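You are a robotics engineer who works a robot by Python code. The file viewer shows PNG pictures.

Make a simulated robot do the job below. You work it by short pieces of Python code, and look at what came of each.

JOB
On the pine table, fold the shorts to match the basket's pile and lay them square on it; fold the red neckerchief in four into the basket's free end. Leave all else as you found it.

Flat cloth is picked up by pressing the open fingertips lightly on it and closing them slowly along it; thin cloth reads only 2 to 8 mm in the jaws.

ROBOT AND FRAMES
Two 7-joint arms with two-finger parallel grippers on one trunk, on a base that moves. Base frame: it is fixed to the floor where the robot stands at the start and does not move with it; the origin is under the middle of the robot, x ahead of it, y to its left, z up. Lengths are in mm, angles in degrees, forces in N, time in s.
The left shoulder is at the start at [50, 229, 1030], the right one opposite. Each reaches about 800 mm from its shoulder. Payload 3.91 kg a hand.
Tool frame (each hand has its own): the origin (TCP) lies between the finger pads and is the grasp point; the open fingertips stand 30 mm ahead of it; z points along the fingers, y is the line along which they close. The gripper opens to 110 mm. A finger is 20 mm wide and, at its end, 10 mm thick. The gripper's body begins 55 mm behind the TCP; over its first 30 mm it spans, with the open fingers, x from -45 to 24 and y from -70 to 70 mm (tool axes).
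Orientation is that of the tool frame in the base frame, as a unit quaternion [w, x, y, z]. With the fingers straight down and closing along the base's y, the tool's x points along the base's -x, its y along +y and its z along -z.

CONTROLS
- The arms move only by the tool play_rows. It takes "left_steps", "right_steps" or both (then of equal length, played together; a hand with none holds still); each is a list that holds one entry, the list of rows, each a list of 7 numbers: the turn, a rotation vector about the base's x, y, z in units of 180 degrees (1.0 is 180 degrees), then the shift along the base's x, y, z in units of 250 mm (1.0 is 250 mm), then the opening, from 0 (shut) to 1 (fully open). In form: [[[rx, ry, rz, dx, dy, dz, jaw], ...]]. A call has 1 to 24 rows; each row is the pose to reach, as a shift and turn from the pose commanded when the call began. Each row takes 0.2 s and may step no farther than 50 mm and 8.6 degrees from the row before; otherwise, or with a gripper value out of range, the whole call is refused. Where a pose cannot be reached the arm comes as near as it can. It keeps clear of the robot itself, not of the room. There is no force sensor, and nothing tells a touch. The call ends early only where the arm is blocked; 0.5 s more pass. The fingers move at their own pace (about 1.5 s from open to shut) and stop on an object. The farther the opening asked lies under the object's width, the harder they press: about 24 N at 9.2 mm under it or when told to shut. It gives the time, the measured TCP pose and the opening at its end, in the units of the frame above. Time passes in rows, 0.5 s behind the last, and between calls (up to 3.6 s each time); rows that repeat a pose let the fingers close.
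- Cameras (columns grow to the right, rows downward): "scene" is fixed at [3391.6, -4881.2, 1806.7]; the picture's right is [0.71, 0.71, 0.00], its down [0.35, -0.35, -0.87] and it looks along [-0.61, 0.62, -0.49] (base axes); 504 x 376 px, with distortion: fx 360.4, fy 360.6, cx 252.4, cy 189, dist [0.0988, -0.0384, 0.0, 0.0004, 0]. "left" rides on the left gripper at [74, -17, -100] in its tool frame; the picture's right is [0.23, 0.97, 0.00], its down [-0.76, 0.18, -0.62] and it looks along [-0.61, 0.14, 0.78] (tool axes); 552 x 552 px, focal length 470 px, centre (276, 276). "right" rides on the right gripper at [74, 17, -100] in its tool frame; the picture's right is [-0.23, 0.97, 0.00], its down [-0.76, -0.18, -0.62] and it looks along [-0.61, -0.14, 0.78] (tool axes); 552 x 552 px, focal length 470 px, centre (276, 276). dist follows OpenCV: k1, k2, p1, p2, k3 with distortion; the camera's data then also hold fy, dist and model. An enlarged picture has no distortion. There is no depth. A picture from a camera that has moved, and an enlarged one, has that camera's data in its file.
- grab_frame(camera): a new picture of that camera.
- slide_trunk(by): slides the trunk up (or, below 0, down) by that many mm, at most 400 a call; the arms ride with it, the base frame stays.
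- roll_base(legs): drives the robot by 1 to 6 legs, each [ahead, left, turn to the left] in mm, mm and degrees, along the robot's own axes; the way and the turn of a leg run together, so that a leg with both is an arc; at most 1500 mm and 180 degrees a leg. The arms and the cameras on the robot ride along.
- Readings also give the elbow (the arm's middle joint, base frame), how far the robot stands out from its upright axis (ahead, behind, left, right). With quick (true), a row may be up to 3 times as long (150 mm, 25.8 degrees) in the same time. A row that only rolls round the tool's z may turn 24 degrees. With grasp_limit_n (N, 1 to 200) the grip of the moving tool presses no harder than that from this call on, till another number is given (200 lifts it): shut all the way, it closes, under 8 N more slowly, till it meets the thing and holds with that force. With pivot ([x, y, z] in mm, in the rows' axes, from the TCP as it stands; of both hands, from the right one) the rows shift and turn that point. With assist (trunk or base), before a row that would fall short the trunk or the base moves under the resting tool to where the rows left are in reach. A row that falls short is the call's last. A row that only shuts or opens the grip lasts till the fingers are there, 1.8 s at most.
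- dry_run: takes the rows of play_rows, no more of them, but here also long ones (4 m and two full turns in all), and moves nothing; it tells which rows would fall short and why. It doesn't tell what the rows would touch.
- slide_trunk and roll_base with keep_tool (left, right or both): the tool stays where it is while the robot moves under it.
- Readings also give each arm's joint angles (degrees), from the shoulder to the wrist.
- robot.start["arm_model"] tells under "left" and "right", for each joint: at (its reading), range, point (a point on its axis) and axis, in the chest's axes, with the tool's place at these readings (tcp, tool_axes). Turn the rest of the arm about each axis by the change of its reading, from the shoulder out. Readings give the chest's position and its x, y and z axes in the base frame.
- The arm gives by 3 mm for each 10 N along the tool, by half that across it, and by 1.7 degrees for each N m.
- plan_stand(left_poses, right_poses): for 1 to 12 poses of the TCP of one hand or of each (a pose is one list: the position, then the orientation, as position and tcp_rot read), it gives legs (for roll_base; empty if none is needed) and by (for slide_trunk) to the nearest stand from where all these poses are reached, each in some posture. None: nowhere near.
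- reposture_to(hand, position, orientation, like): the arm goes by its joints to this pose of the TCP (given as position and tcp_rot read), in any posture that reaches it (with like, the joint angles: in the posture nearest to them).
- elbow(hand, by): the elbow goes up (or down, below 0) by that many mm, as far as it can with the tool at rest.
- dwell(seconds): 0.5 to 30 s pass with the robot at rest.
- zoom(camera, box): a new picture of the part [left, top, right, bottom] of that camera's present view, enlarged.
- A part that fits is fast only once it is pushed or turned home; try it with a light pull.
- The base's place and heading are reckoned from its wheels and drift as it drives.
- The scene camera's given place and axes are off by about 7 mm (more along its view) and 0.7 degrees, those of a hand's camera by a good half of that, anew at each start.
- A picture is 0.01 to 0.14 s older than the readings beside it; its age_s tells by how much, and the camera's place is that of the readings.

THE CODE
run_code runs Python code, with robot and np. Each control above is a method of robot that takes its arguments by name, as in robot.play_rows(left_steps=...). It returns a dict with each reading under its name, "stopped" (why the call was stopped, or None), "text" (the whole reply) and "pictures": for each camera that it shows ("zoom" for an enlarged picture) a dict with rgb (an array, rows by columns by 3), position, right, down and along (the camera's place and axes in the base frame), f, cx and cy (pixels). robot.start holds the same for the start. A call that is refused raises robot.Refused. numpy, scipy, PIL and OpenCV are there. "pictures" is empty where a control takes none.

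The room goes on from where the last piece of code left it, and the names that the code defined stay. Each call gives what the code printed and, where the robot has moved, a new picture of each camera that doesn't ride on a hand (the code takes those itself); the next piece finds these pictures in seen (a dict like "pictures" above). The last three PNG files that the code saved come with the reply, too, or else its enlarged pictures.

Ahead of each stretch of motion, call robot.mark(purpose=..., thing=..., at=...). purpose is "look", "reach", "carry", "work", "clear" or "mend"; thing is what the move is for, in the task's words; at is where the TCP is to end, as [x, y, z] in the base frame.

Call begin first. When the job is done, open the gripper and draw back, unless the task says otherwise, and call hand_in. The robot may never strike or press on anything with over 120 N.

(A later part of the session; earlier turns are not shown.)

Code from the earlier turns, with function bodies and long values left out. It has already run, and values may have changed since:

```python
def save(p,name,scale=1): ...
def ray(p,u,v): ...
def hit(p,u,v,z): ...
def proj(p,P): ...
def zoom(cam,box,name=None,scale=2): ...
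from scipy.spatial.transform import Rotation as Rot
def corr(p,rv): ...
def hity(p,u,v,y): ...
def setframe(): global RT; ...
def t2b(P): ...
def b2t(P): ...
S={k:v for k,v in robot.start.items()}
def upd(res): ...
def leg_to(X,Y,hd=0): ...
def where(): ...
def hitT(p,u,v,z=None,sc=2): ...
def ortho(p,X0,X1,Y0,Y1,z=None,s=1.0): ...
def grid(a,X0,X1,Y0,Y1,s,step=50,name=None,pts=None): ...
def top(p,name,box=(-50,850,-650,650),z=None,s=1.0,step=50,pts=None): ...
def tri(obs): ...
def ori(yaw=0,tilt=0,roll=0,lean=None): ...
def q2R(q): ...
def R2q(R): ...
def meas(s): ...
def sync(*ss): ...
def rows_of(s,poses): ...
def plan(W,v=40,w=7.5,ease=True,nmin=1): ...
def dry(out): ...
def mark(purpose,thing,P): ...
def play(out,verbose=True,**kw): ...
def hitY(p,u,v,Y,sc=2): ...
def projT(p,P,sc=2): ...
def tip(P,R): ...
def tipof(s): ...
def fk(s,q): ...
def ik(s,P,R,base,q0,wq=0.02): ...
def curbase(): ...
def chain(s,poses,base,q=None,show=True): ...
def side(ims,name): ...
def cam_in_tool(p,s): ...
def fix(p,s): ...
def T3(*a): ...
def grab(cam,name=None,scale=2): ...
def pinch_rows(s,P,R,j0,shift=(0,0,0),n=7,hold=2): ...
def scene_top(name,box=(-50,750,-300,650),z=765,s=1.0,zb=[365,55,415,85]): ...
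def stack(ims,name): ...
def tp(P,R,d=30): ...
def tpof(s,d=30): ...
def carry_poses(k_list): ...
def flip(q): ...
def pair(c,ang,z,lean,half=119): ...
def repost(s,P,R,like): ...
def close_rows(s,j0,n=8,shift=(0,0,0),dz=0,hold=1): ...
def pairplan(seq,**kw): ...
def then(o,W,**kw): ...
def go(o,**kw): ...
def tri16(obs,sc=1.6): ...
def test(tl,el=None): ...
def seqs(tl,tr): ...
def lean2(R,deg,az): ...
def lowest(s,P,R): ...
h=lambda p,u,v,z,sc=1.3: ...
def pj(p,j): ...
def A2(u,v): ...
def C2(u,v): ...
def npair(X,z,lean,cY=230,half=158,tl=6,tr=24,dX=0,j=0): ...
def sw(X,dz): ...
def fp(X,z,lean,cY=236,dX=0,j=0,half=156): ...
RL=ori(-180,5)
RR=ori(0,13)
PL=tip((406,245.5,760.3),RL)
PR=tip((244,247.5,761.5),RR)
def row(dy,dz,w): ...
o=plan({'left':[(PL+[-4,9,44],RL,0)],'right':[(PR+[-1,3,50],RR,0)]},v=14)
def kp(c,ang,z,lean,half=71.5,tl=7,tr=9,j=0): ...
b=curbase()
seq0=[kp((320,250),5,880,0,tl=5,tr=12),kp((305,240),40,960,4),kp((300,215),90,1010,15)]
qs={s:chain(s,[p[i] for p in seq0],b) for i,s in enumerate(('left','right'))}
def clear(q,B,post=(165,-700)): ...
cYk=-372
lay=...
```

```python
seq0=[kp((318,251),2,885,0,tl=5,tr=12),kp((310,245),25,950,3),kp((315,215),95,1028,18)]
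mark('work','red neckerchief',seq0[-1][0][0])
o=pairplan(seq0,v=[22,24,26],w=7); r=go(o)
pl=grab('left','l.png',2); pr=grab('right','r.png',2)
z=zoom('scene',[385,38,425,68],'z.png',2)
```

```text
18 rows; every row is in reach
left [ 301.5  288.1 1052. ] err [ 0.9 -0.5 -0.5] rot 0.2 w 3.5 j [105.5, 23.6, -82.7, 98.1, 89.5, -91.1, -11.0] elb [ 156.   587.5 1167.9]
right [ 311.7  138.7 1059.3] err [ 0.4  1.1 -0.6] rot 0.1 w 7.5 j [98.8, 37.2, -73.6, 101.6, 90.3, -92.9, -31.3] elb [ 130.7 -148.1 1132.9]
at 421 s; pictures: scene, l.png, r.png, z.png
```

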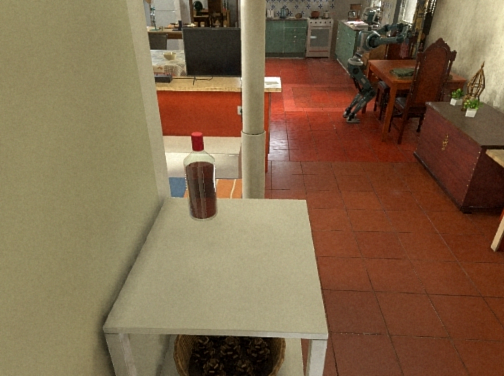

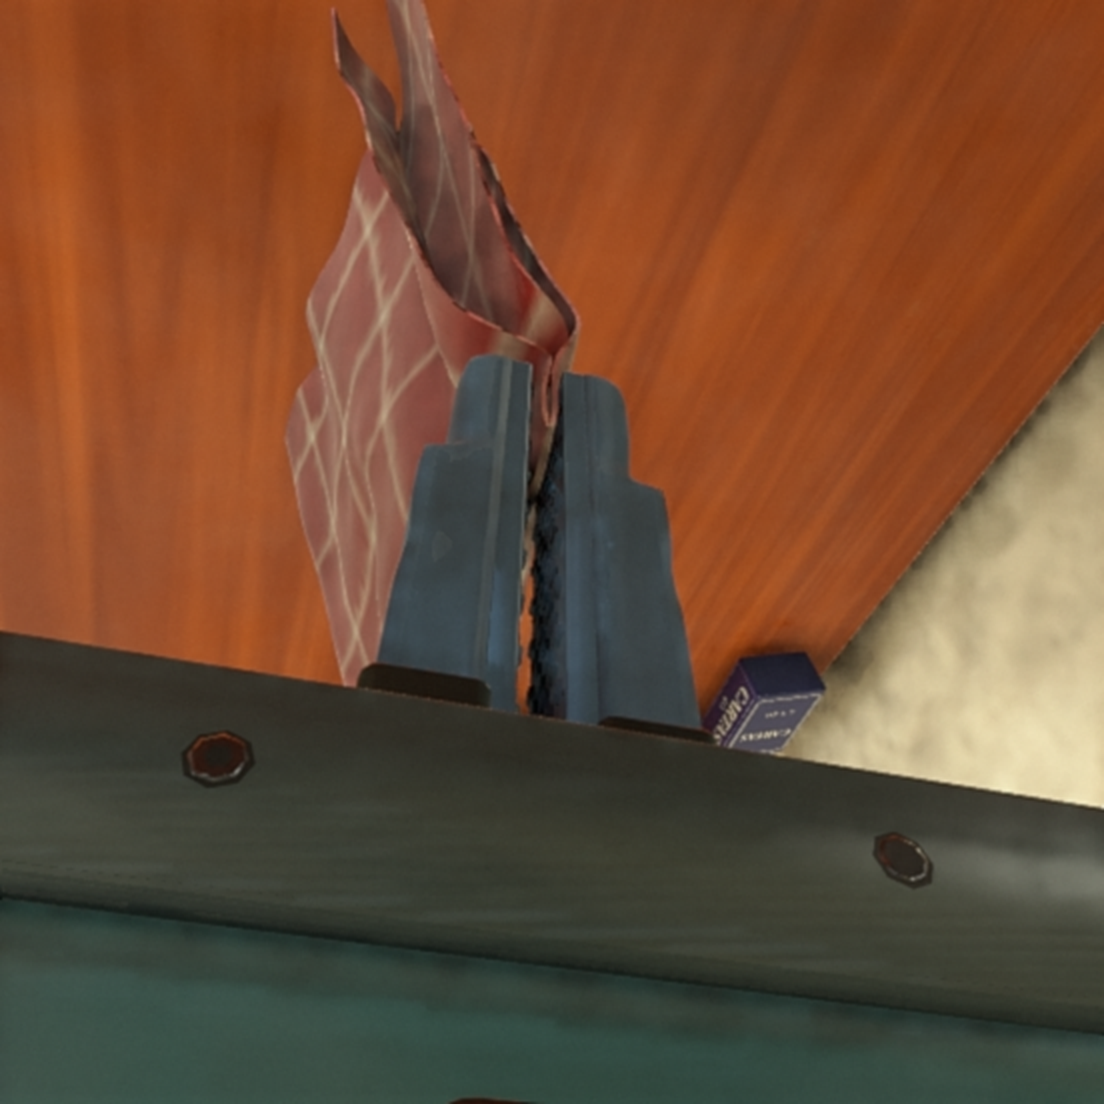

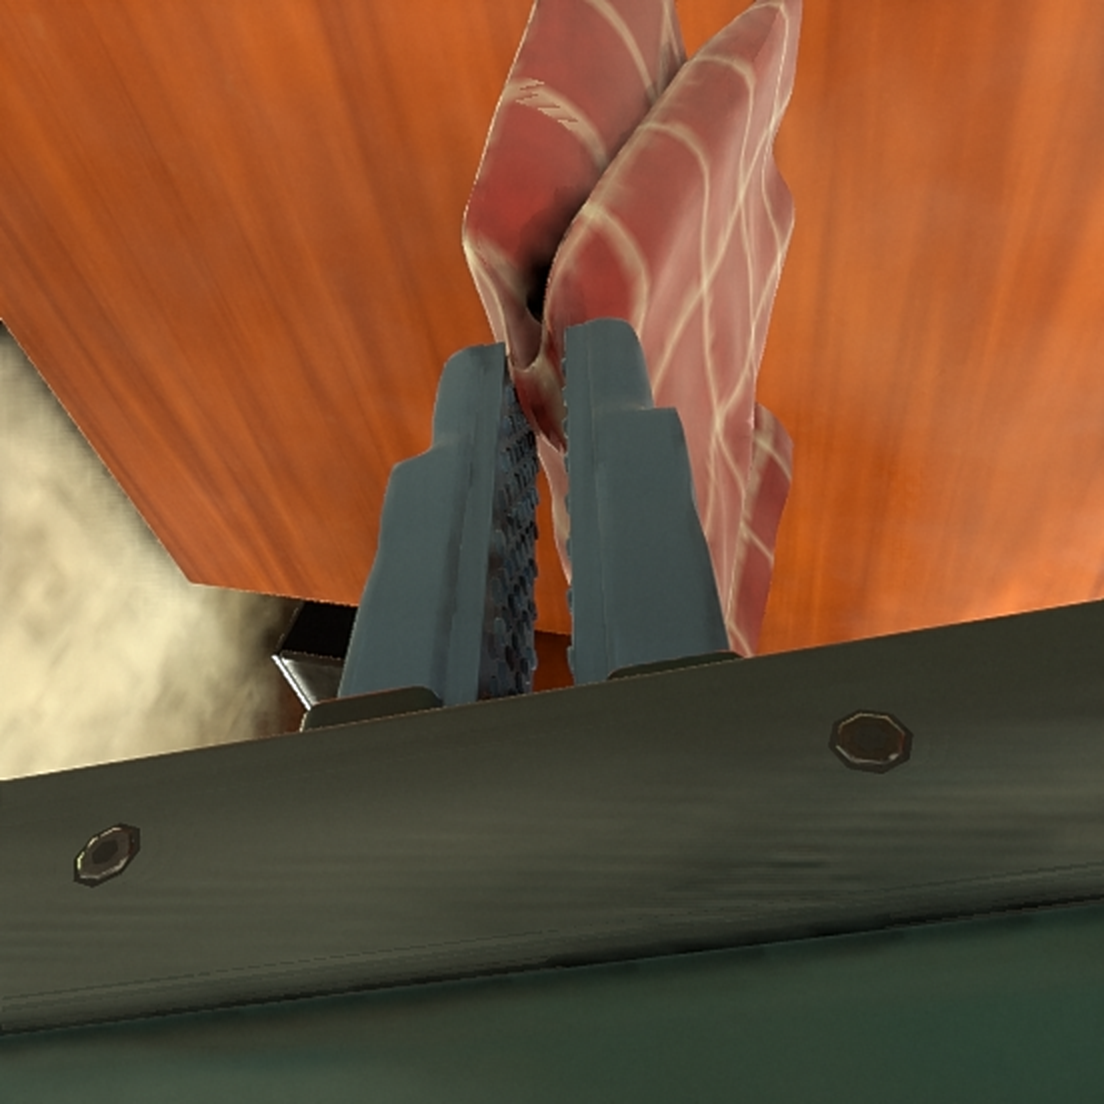

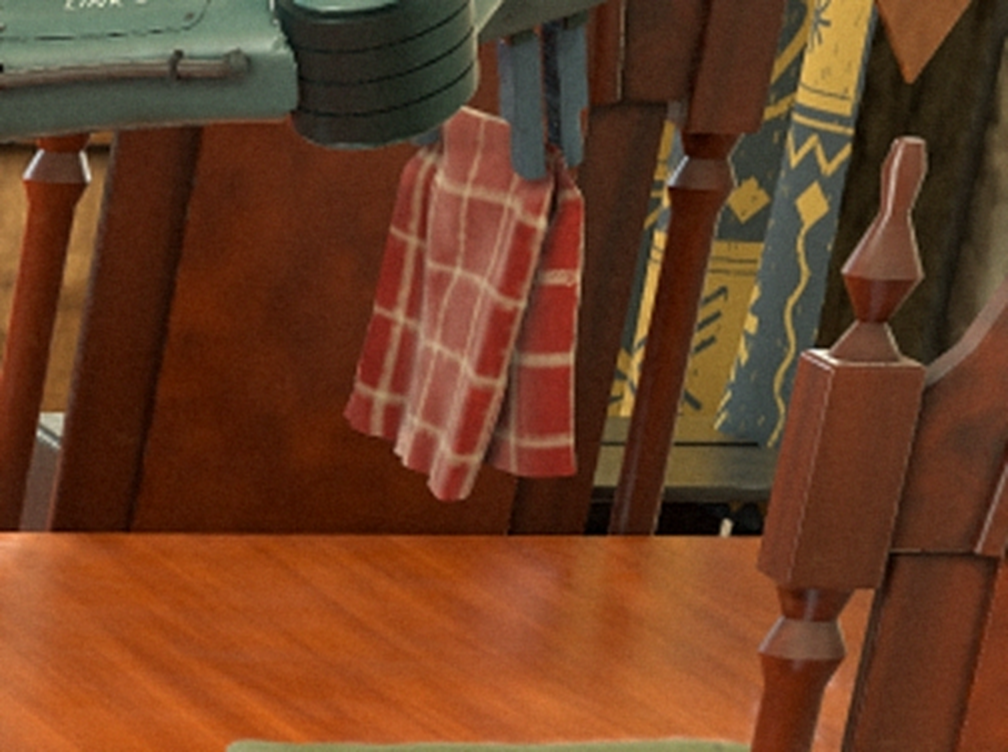

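```python
mark('carry','red neckerchief',(447,-372,820))
r=upd(robot.roll_base(legs=[leg_to(-192,-175,-11)])); print(r['stopped']); sync(); where()
pl=grab('left','l.png',2); pr=grab('right','r.png',2)
z=zoom('scene',[370,25,450,85],'z.png',2)
```

```text
None
base T [-187.4 -176.8    0. ] hd -9.8 chest z 1087.6 stands [530.0, 300.0, 390.0, 470.0] t 425.5
left [ 285.2 -227.3 1052. ] w 3.5 j [105.5, 23.7, -82.6, 98.3, 89.5, -91.2, -11.0] elb [ 194.9   92.6 1168.1]
right [ 269.9 -376.5 1059.6] w 7.5 j [98.8, 37.2, -73.6, 101.7, 90.3, -92.9, -31.1] elb [  42.  -628.6 1133. ]
at 426 s; pictures: scene, l.png, r.png, z.png
```

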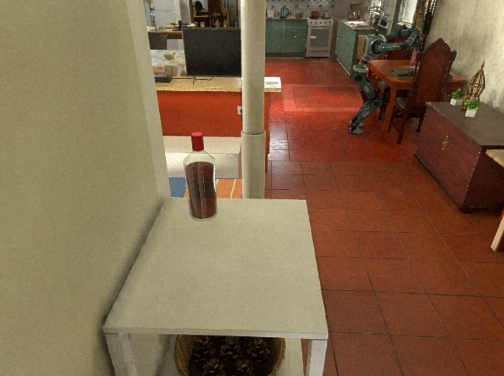

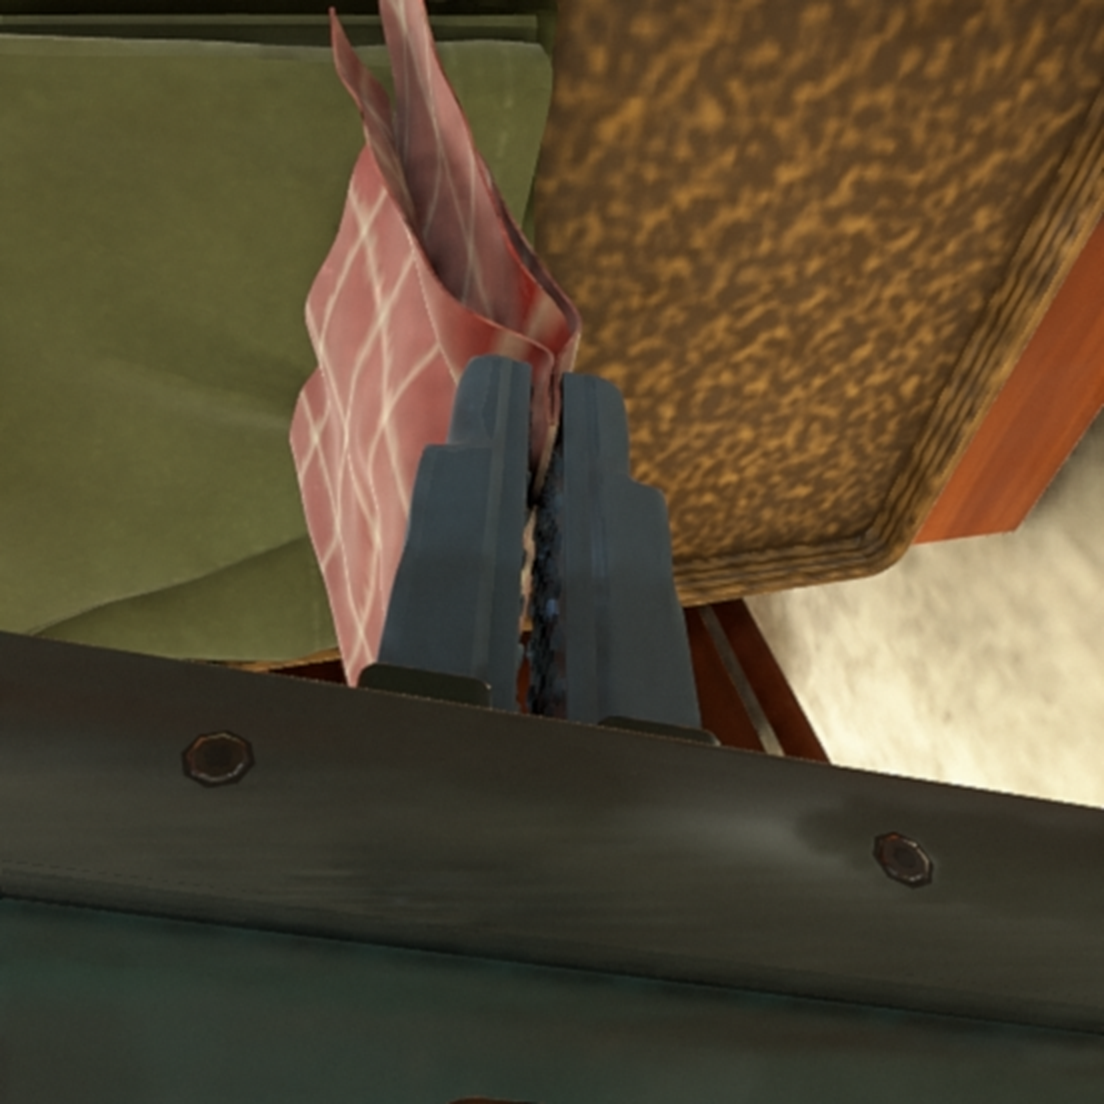

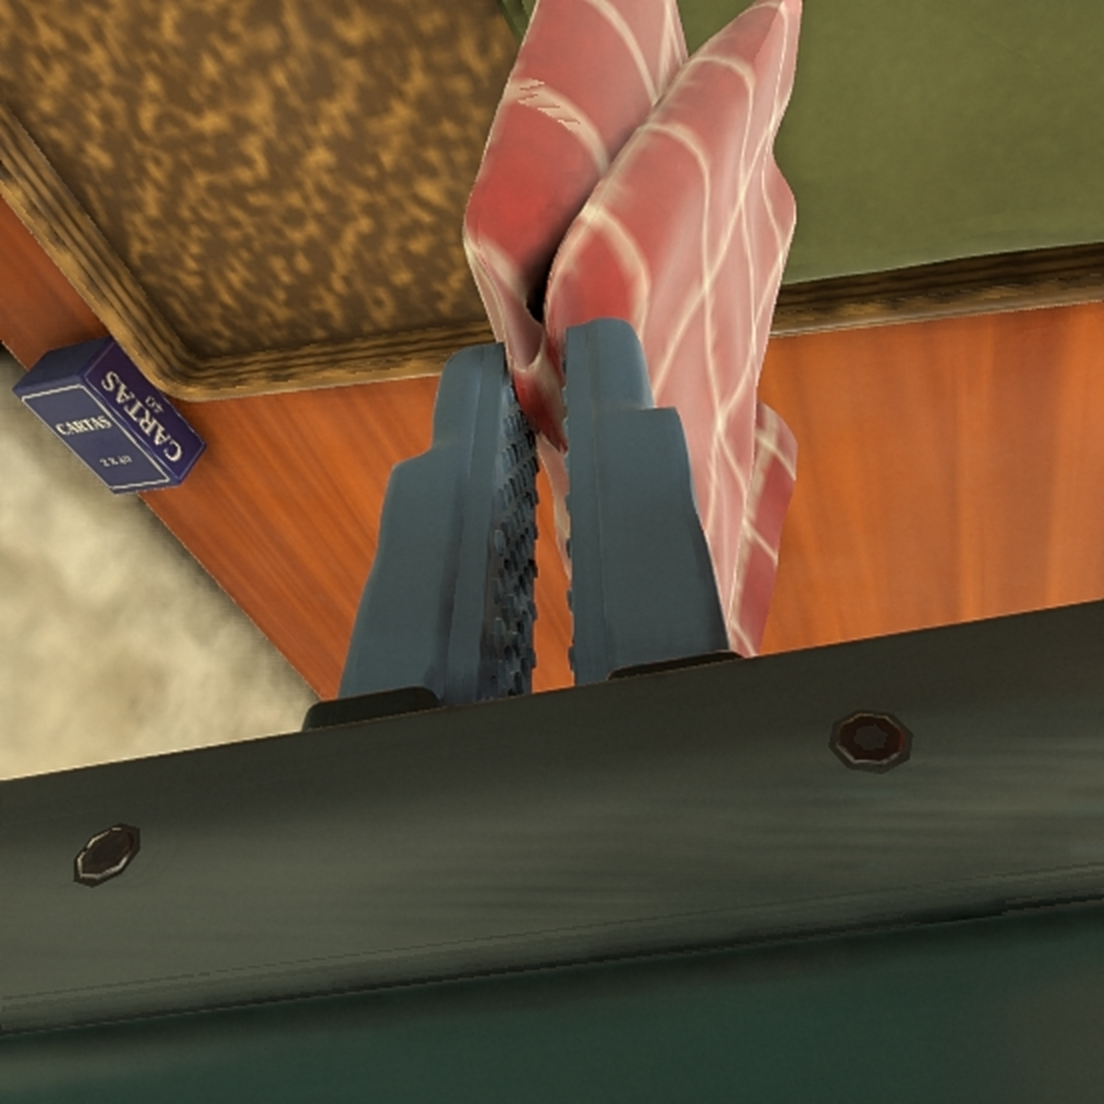

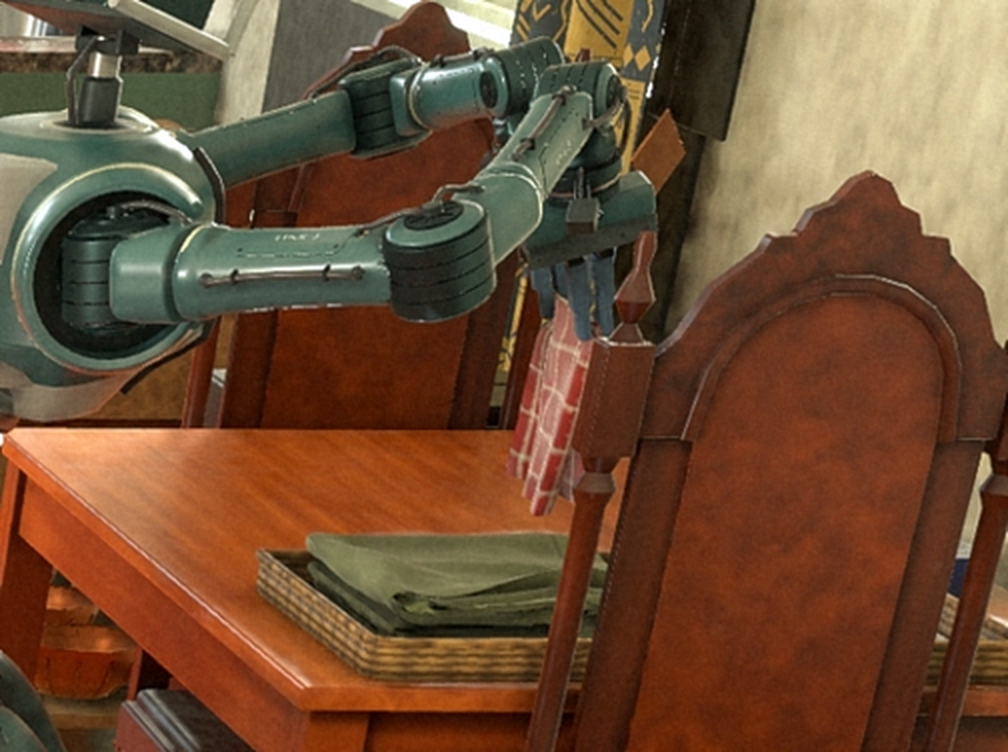

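```python
top(pl,'tl.png',box=(280,700,-640,-180),z=768,s=2.2,step=25)
top(pr,'tr.png',box=(280,700,-640,-180),z=768,s=2.2,step=25)
print('pile corner',hitT(pl,545,45,824),hitT(pl,555,18,790),'floor corners',hitT(pl,865,530,768),hitT(pr,200,352,768))
```

```text
pile corner [ 354. -248.  824.] [ 367.6 -251.   790. ] floor corners [ 654.6 -578.4  768. ] [ 641.4 -210.9  768. ]
at 426 s; pictures: tl.png, tr.png
```

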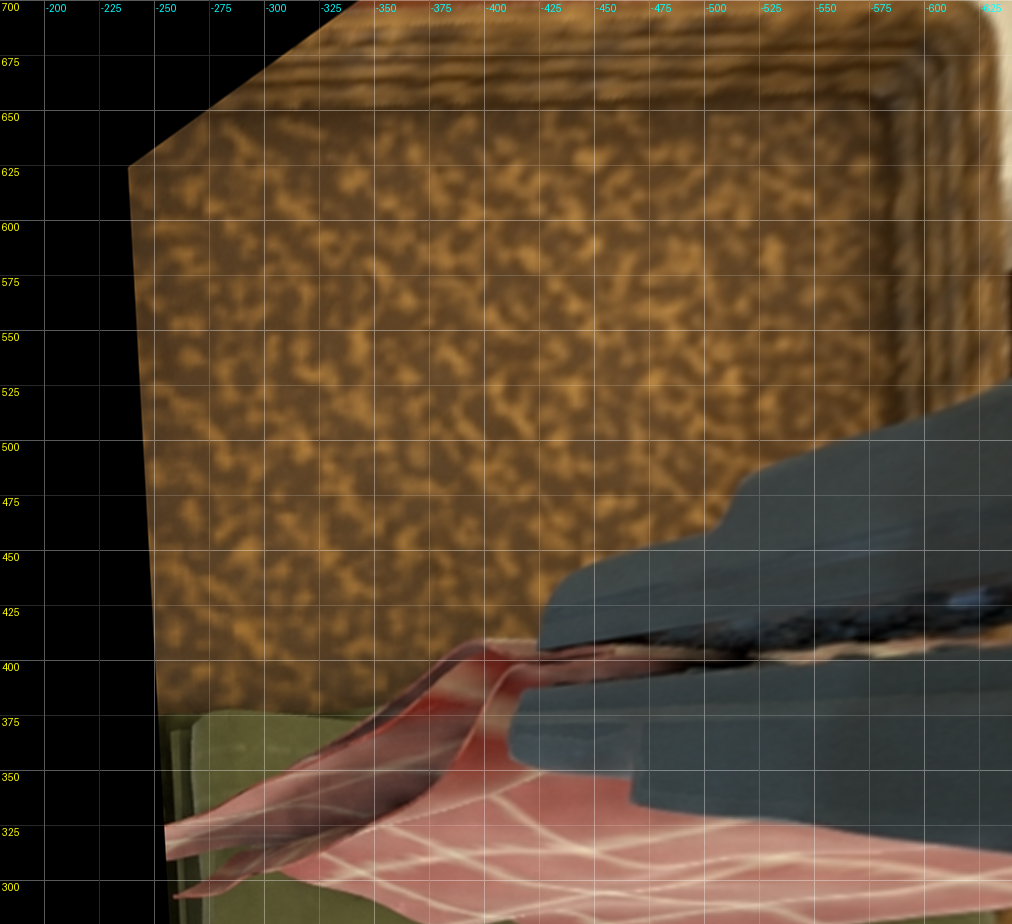

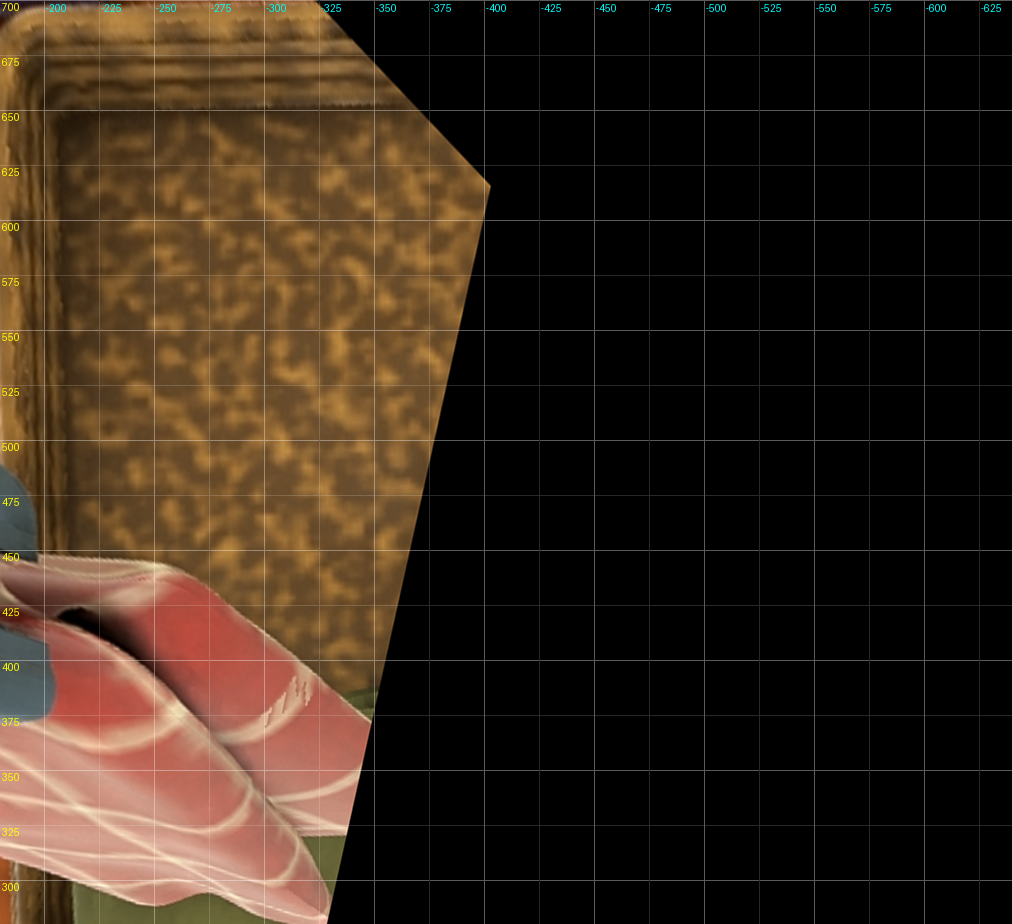

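```python
b=curbase(); cYk=-385
lay=[kp((430,-350),88,1022,36),kp((580,cYk),90,990,62),kp((614,cYk),90,948,70),kp((602,cYk),90,915,68),kp((540,cYk),90,872,52),kp((484,cYk),90,825,34),kp((456,cYk),90,800,24)]
Rb=Rot.from_euler('z',b[2],degrees=True)
for i,s in enumerate(('left','right')):
    q=np.array(S[s+'_joint angles'])
    for p in lay:
        q,ep,er,el=ik(s,p[i][0],p[i][1],b,q)
        pts=Rb.apply(np.array(fk(s,q)[2]))+[b[0],b[1],b[3]]
        cl=min(np.linalg.norm((a+(c-a)*t)[:2]-(165,-700)) for a,c in ((pts[1],pts[3]),(pts[3],pts[5])) for t in np.linspace(0,1,21))
        print(s,np.round(p[i][0]),np.round(q),round(ep,1),np.round(el),round(cl),np.round(lowest(s,p[i][0],p[i][1])[0]))
o=pairplan(lay,v=[32,30,16,12,18,18,12],w=6); d=dry(o)
```

```text
left [ 417. -275. 1043.] [104.  12. -91.  74.  71. -77. -19.] 0.0 [ 202.   32. 1162.] 474 [ 332. -241. 1044.]
left [ 557. -310. 1002.] [  95.   -6. -103.   38.   48.  -48.  -17.] 0.0 [ 194.  -61. 1110.] 470 [ 479. -280.  965.]
left [ 590. -310.  957.] [  85.  -17. -109.   11.   41.  -32.  -15.] 0.1 [ 166. -118. 1057.] 481 [ 517. -280.  909.]
left [ 578. -310.  925.] [  85.  -13. -111.   22.   37.  -36.   -7.] 0.0 [ 177.  -97. 1052.] 477 [ 504. -280.  879.]
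left [ 520. -310.  888.] [  88.   -4. -107.   45.   49.  -50.  -11.] 0.0 [ 197.  -51. 1069.] 461 [ 436. -280.  865.]
left [ 470. -310.  846.] [  85.   -2. -101.   48.   64.  -58.  -21.] 0.0 [ 199.  -42. 1058.] 458 [ 383. -280.  850.]
left [ 446. -310.  824.] [ 83.  -3. -97.  45.  71. -62. -27.] 0.0 [ 197.  -46. 1047.] 460 [ 361. -280.  842.]
right [ 408. -426. 1049.] [ 95.  34. -77.  81.  76. -73. -53.] 0.0 [  57. -613. 1115.] 132 [ 320. -455. 1049.]
right [ 550. -462. 1006.] [ 85.  23. -77.  51.  68. -34. -72.] 0.0 [  94. -562. 1068.] 151 [ 473. -494.  968.]
right [ 582. -462.  959.] [ 79.  15. -75.  36.  73. -18. -85.] 0.0 [ 108. -524. 1036.] 181 [ 511. -494.  911.]
right [ 571. -462.  928.] [ 77.  17. -76.  40.  68. -18. -79.] 0.0 [ 100. -535. 1022.] 173 [ 498. -494.  882.]
right [ 514. -462.  893.] [ 77.  26. -80.  57.  66. -36. -68.] 0.0 [  78. -577. 1027.] 142 [ 431. -494.  869.]
right [ 465. -462.  853.] [ 77.  28. -81.  60.  75. -52. -70.] 0.0 [  75. -583. 1029.] 139 [ 379. -494.  856.]
right [ 442. -462.  831.] [ 77.  26. -82.  57.  79. -60. -72.] 0.0 [  79. -576. 1027.] 143 [ 358. -494.  848.]
28 rows; every row is in reach
at 426 s; pictures: scene
```

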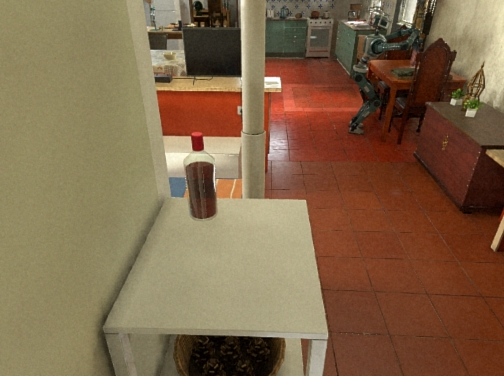

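```python
o=pairplan(lay[:3],v=[32,28,16],w=6); r=go(o)
pl=grab('left','l.png',2); pr=grab('right','r.png',2)
z=zoom('scene',[400,40,450,85],'z.png',2)
```

```text
15 rows; every row is in reach
left [ 590.1 -309.7  956.9] err [0.3 0.6 0.1] rot 0.5 w 3.5 j [85.3, -14.5, -103.9, 15.8, 35.6, -33.7, -14.3] elb [ 172.5 -109.4 1059. ]
right [ 583.  -461.5  959.1] err [ 0.6  0.3 -0.4] rot 0.3 w 3.5 j [78.1, 13.8, -70.8, 35.1, 69.6, -19.4, -86.1] elb [ 107.5 -521.  1032. ]
at 431 s; pictures: scene, l.png, r.png, z.png
```

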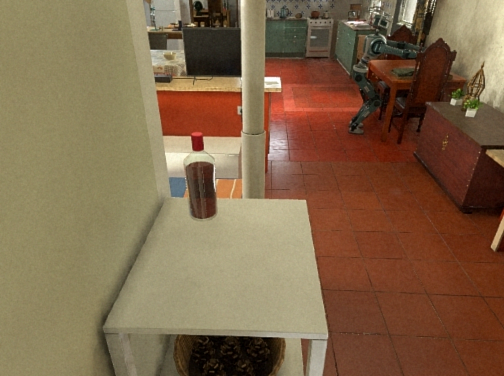

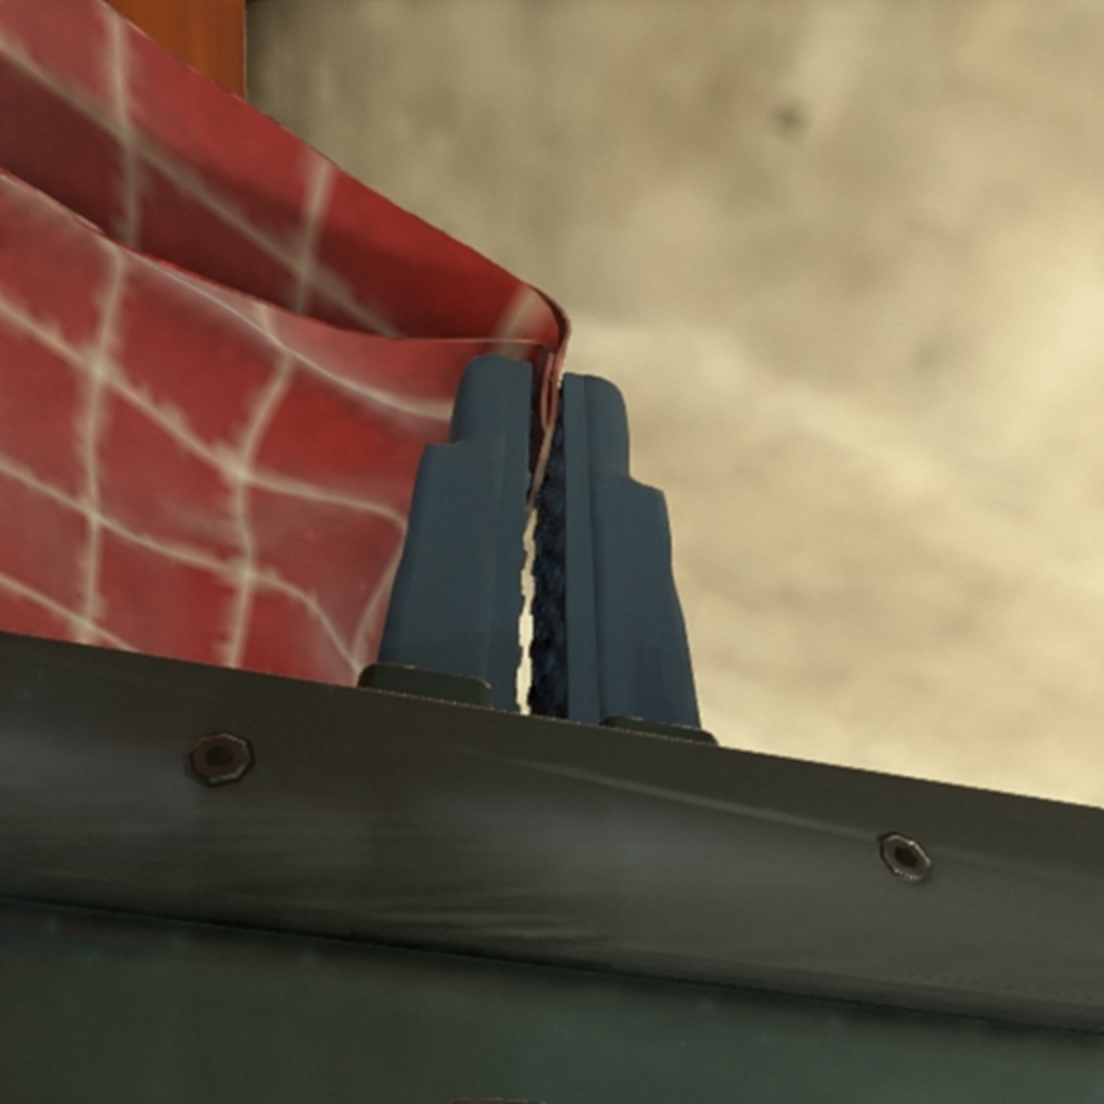

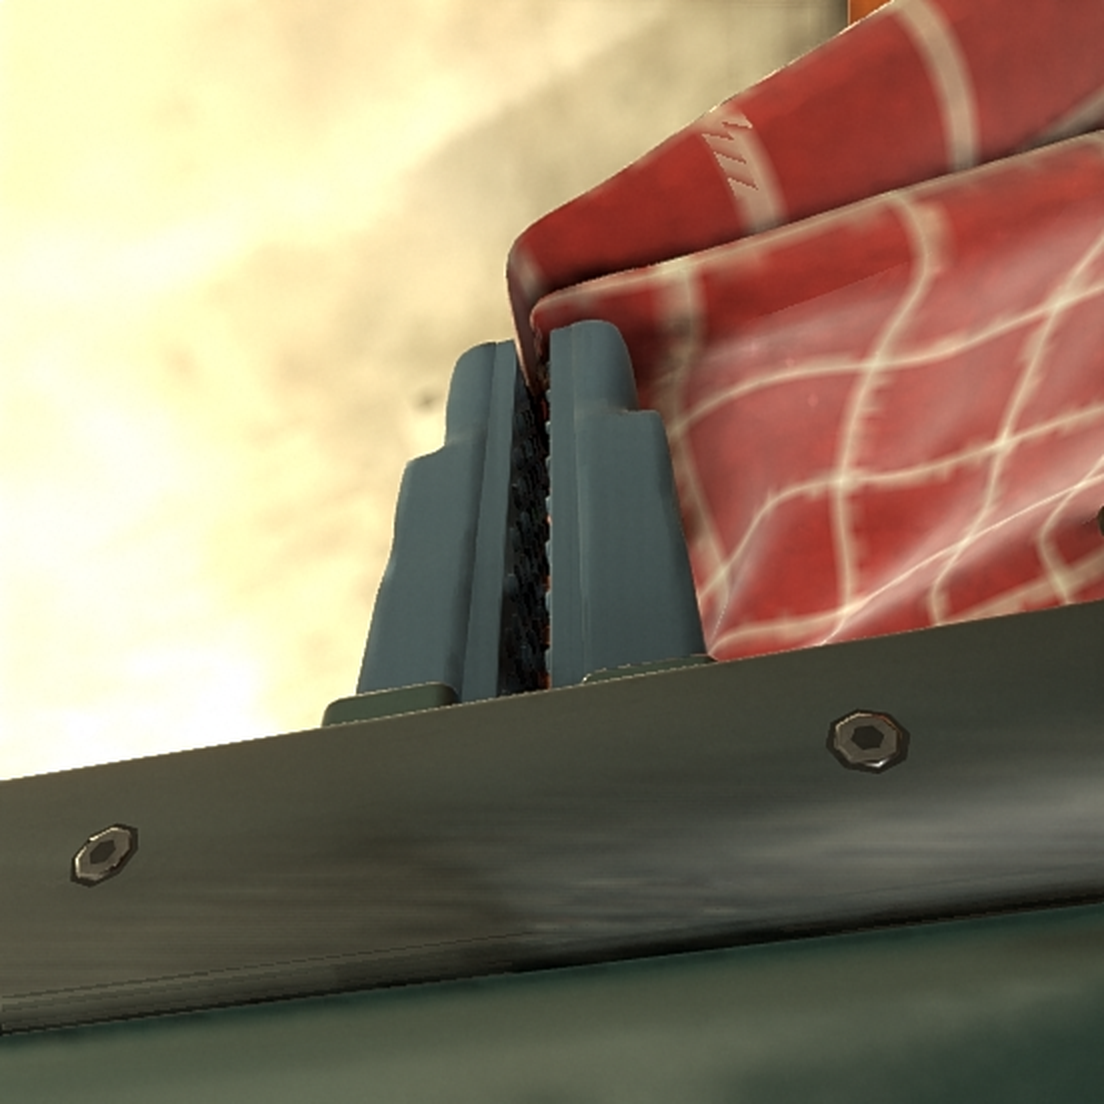

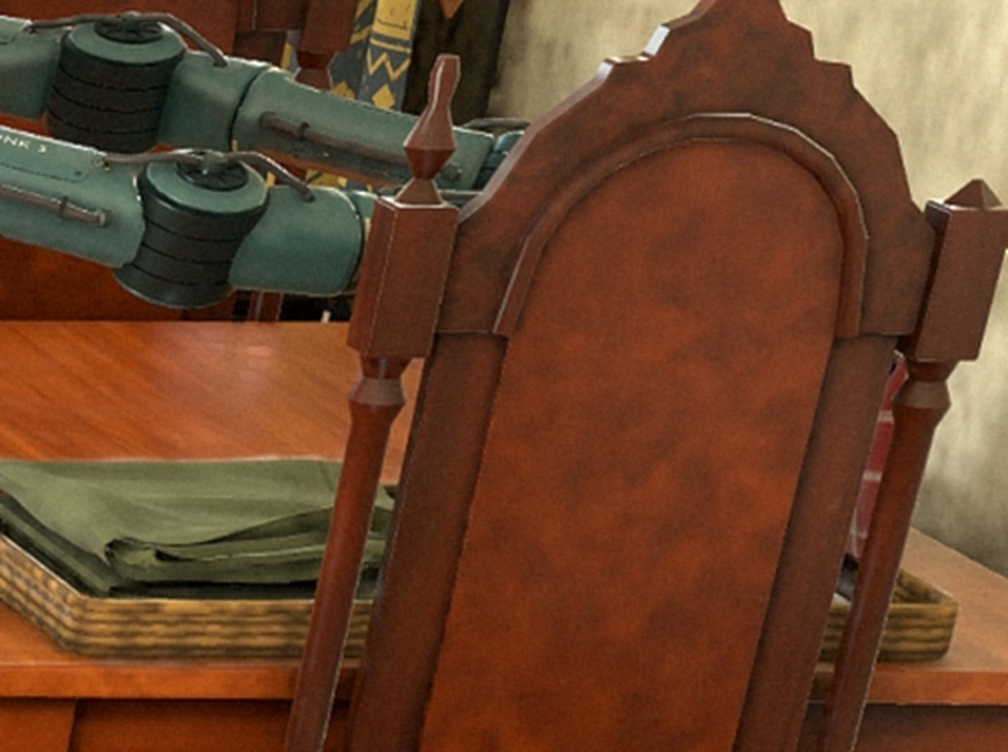

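```python
seq=[kp((606,cYk),90,922,69),kp((585,cYk),90,906,64),kp((535,cYk),90,872,50),kp((482,cYk),90,826,34)]
o=pairplan(seq,v=[13,14,18,18],w=6); r=go(o)
pl=grab('left','l.png',2); pr=grab('right','r.png',2)
```

```text
12 rows; every row is in reach
left [ 467.1 -309.7  847.5] err [-0.4  0.6  0.1] rot 0.4 w 3.5 j [83.6, -0.1, -96.2, 50.3, 59.9, -59.8, -21.5] elb [ 199.4  -37.  1050.1]
right [ 462.8 -462.4  853.1] err [-0.4 -0.5 -0.7] rot 0.2 w 3.5 j [75.5, 27.1, -77.0, 60.1, 71.4, -54.3, -69.6] elb [  72.5 -584.2 1020.1]
at 434 s; pictures: scene, l.png, r.png
```

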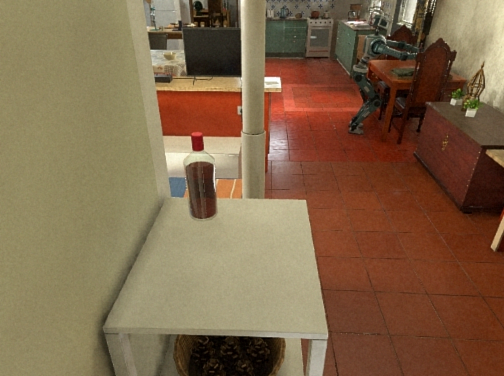

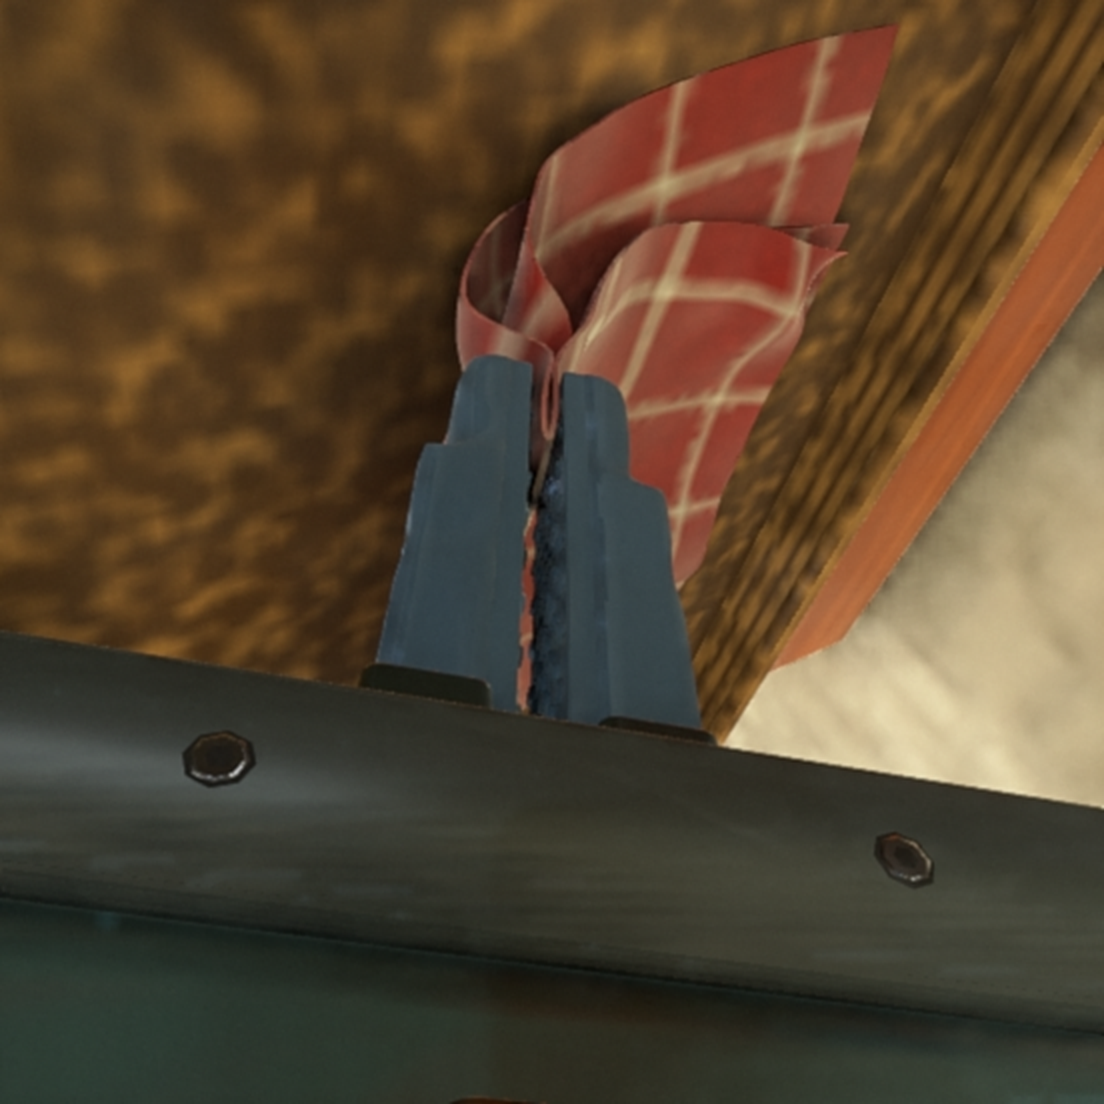

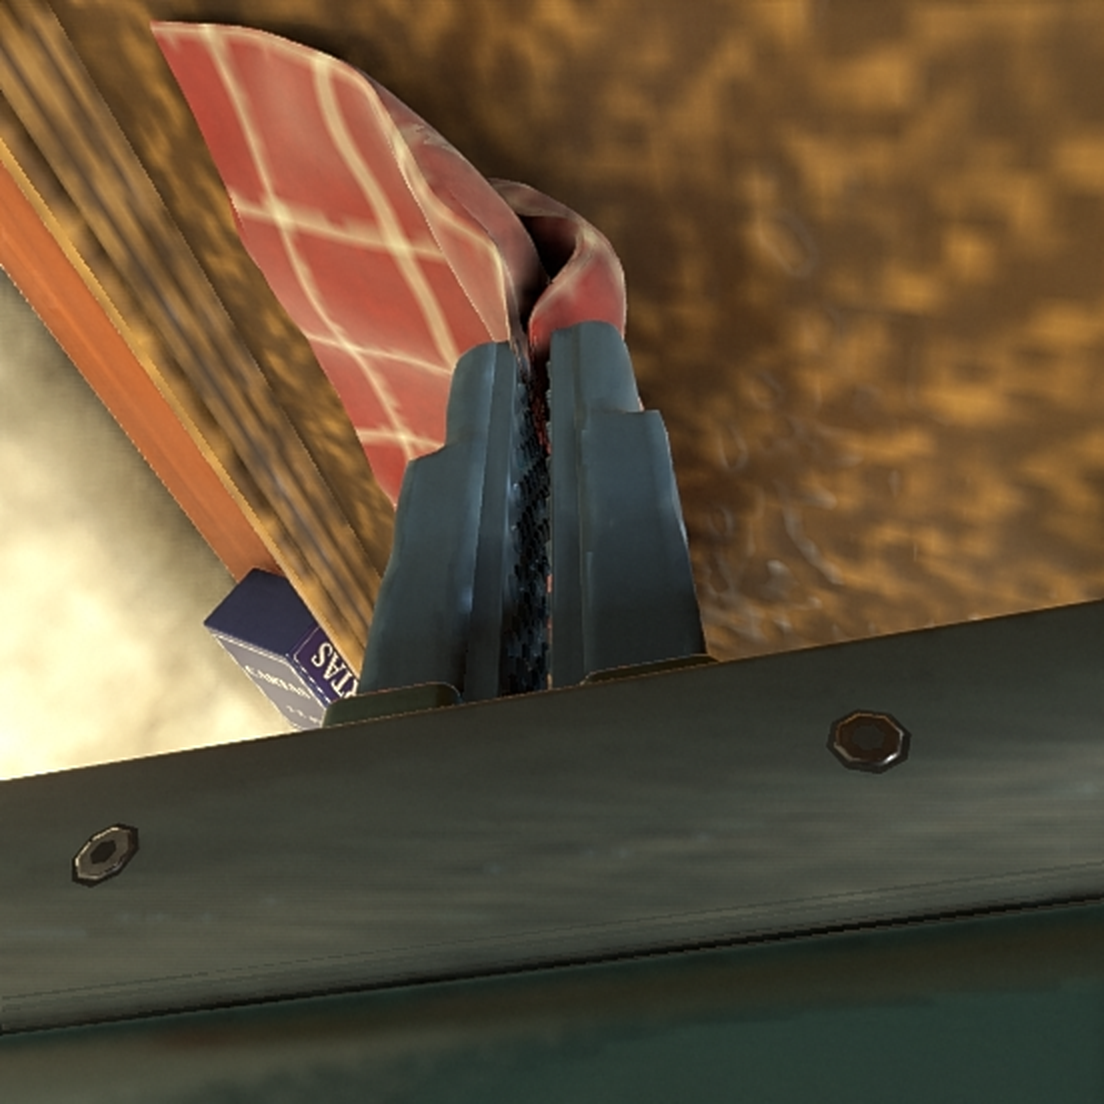

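```python
for n,(u,v,zz) in dict(D=(897,24,772),C=(848,225,778),B=(846,253,786),D11=(800,140,772),top11=(797,312,786)).items(): print('L',n,hitT(pl,u,v,zz))
for n,(u,v,zz) in dict(topR=(152,22,780),under=(495,180,772)).items(): print('R',n,hitT(pr,u,v,zz))
print(tpof('left'),tpof('right'))
top(pl,'tl.png',box=(420,680,-560,-220),z=776,s=3,step=20)
top(pr,'tr.png',box=(420,680,-560,-220),z=780,s=3,step=20)
```

```text
L D [ 599.2 -271.1  772. ]
L C [ 607.2 -316.2  778. ]
L B [ 600.  -318.6  786. ]
L D11 [ 583.6 -296.5  772. ]
L top11 [ 592.  -334.6  786. ]
R topR [ 606.9 -492.2  780. ]
R under [ 530.7 -456.5  772. ]
[ 483.7 -313.6  822.8] [ 479.3 -457.8  828.5]
at 434 s; pictures: tl.png, tr.png
```

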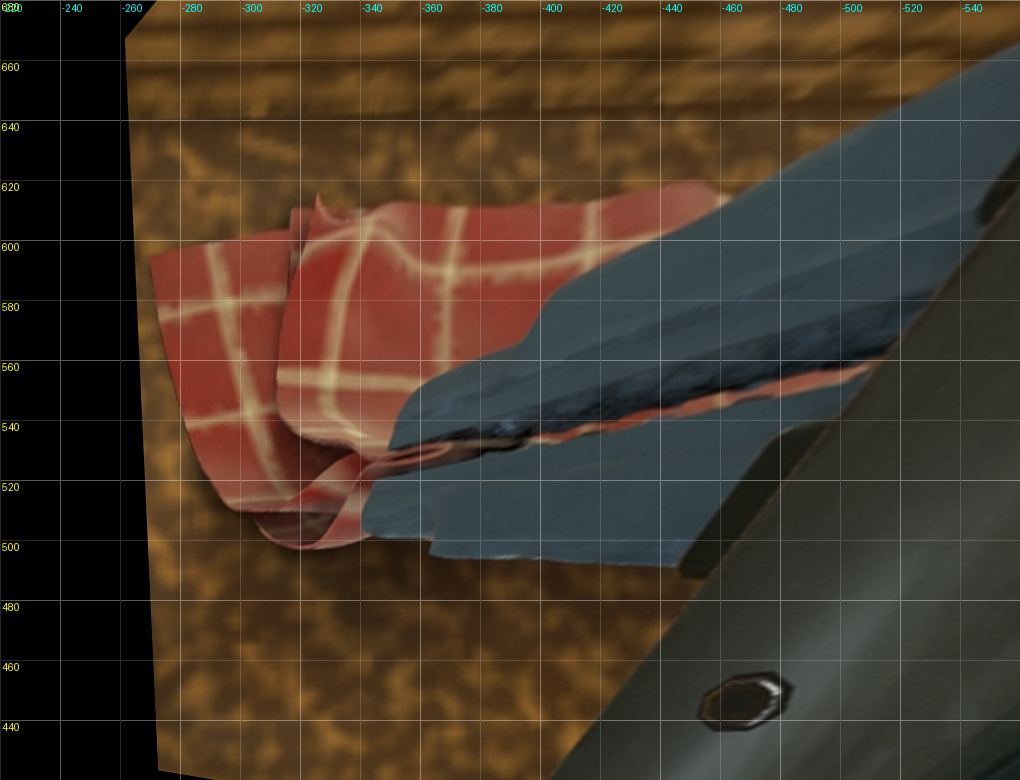

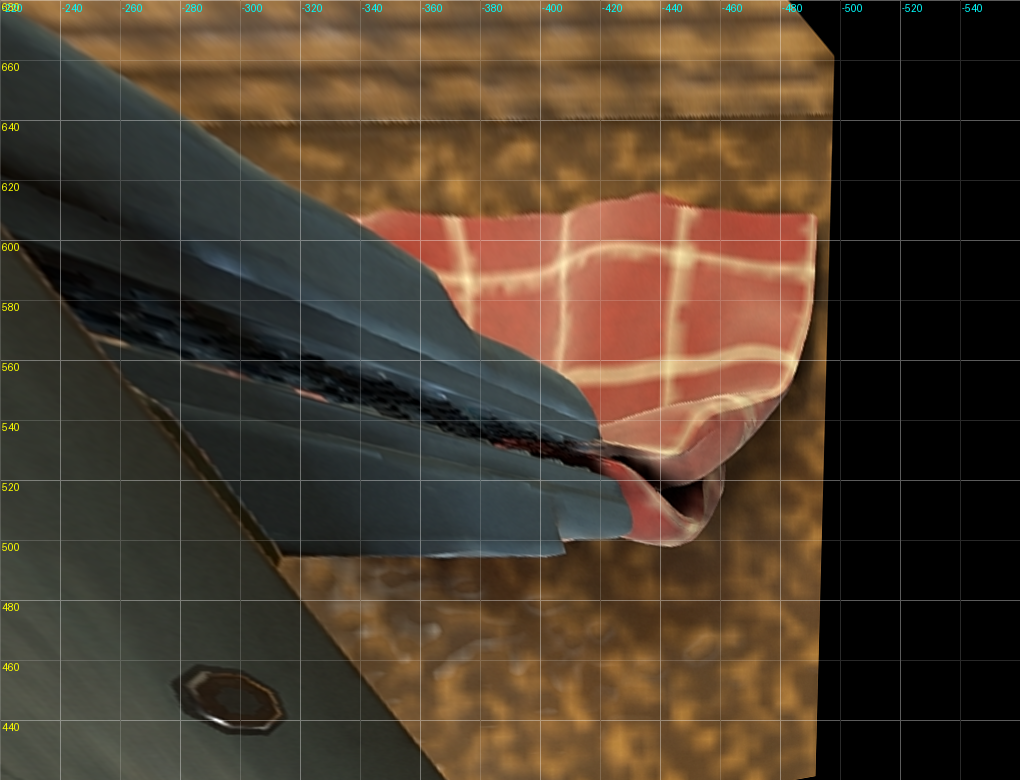

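```python
cY2=-378
seq=[kp((462,-381),90,803,27),kp((448,cY2),90,791,23)]
o=pairplan(seq,v=[14,10],w=5)
o={s:o[s]+[(o[s][-1][0]+[0,0,0.3*k],o[s][-1][1],0.075*k) for k in (1,2,3)] for s in o}
a=kp((432,cY2),90,804,18,j=0.23); c=kp((418,cY2),90,842,12,j=0.3)
RL=ori(-90,2,lean=(14,0)); RR=ori(90,0,lean=(16,0))
W={'left':[a[0],c[0],(np.array([430,-245,975.]),RL,0.9)],'right':[a[1],c[1],(np.array([430,-475,975.]),RR,0.9)]}
b=curbase()
for s in W:
    chain(s,W[s],b)
    for p in W[s]: print('  low',np.round(lowest(s,p[0],p[1])[0]))
o3=then(o,W,v=[10,18,36])
d=dry(o3)
```

```text
left [ 424.  -303.3  828.5] q [ 82.  -0. -91.  50.  72. -69. -28.] err 0.0 0.0 elb [ 199.8  -31.7 1041.9]
left [ 412.6 -303.3  867.2] q [ 85.  -0. -87.  49.  78. -76. -31.] err 0.0 0.0 elb [ 201.5  -33.6 1060.6]
left [ 430. -245.  975.] q [ 96.   6. -85.  54.  81. -88. -33.] err 0.0 0.0 elb [ 207.5    1.7 1118.9]
  low [ 341. -273.  856.]
  low [ 333. -273.  903.]
  low [ 349. -219. 1011.]
right [ 421.6 -454.8  835.9] q [ 77.  26. -78.  59.  79. -69. -70.] err 0.0 0.0 elb [  77.8 -577.2 1024.4]
right [ 411.  -454.8  874.8] q [ 81.  25. -77.  57.  83. -79. -70.] err 0.0 0.0 elb [  84.9 -572.9 1046.1]
right [ 430. -475.  975.] q [ 92.  23. -79.  53.  79. -86. -70.] err 0.0 0.0 elb [  94.8 -560.5 1102. ]
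  low [ 339. -487.  862.]
  low [ 332. -487.  910.]
  low [ 348. -430. 1009.]
17 rows; every row is in reach
at 434 s; pictures: scene
```

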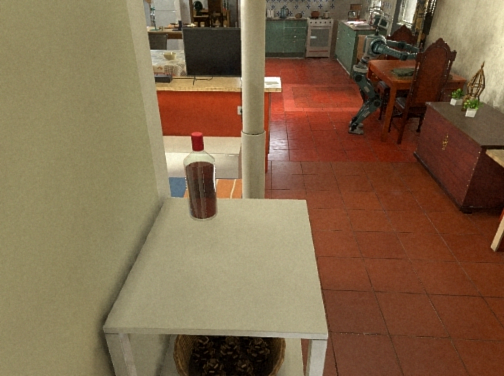

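```python
for s in o3:
    print(s)
    for P,R,j in o3[s]: print(np.round(tip(P,R)),round(float(j),2))
```

```text
left
[ 446. -315.  867.] 0.0
[ 440. -314.  858.] 0.0
[ 434. -312.  851.] 0.0
[ 428. -310.  845.] 0.0
[ 426. -310.  843.] 0.0
[ 426. -310.  844.] 0.07
[ 426. -310.  844.] 0.15
[ 426. -310.  844.] 0.22
[ 422. -310.  847.] 0.23
[ 416. -310.  854.] 0.23
[ 412. -310.  865.] 0.25
[ 407. -310.  882.] 0.28
[ 406. -310.  902.] 0.33
[ 408. -302.  926.] 0.5
[ 411. -283.  954.] 0.66
[ 418. -259.  988.] 0.83
[ 423. -247. 1004.] 0.9
right
[ 442. -455.  874.] 0.0
[ 436. -454.  865.] 0.0
[ 430. -452.  858.] 0.0
[ 425. -450.  853.] 0.0
[ 423. -450.  851.] 0.0
[ 423. -450.  851.] 0.07
[ 423. -450.  851.] 0.15
[ 423. -450.  852.] 0.22
[ 419. -450.  854.] 0.23
[ 414. -450.  862.] 0.23
[ 409. -450.  873.] 0.25
[ 405. -450.  890.] 0.28
[ 404. -449.  909.] 0.33
[ 406. -451.  932.] 0.5
[ 410. -459.  959.] 0.66
[ 417. -470.  989.] 0.83
[ 422. -475. 1004.] 0.9
at 434 s; pictures: none, as the robot has not moved
```

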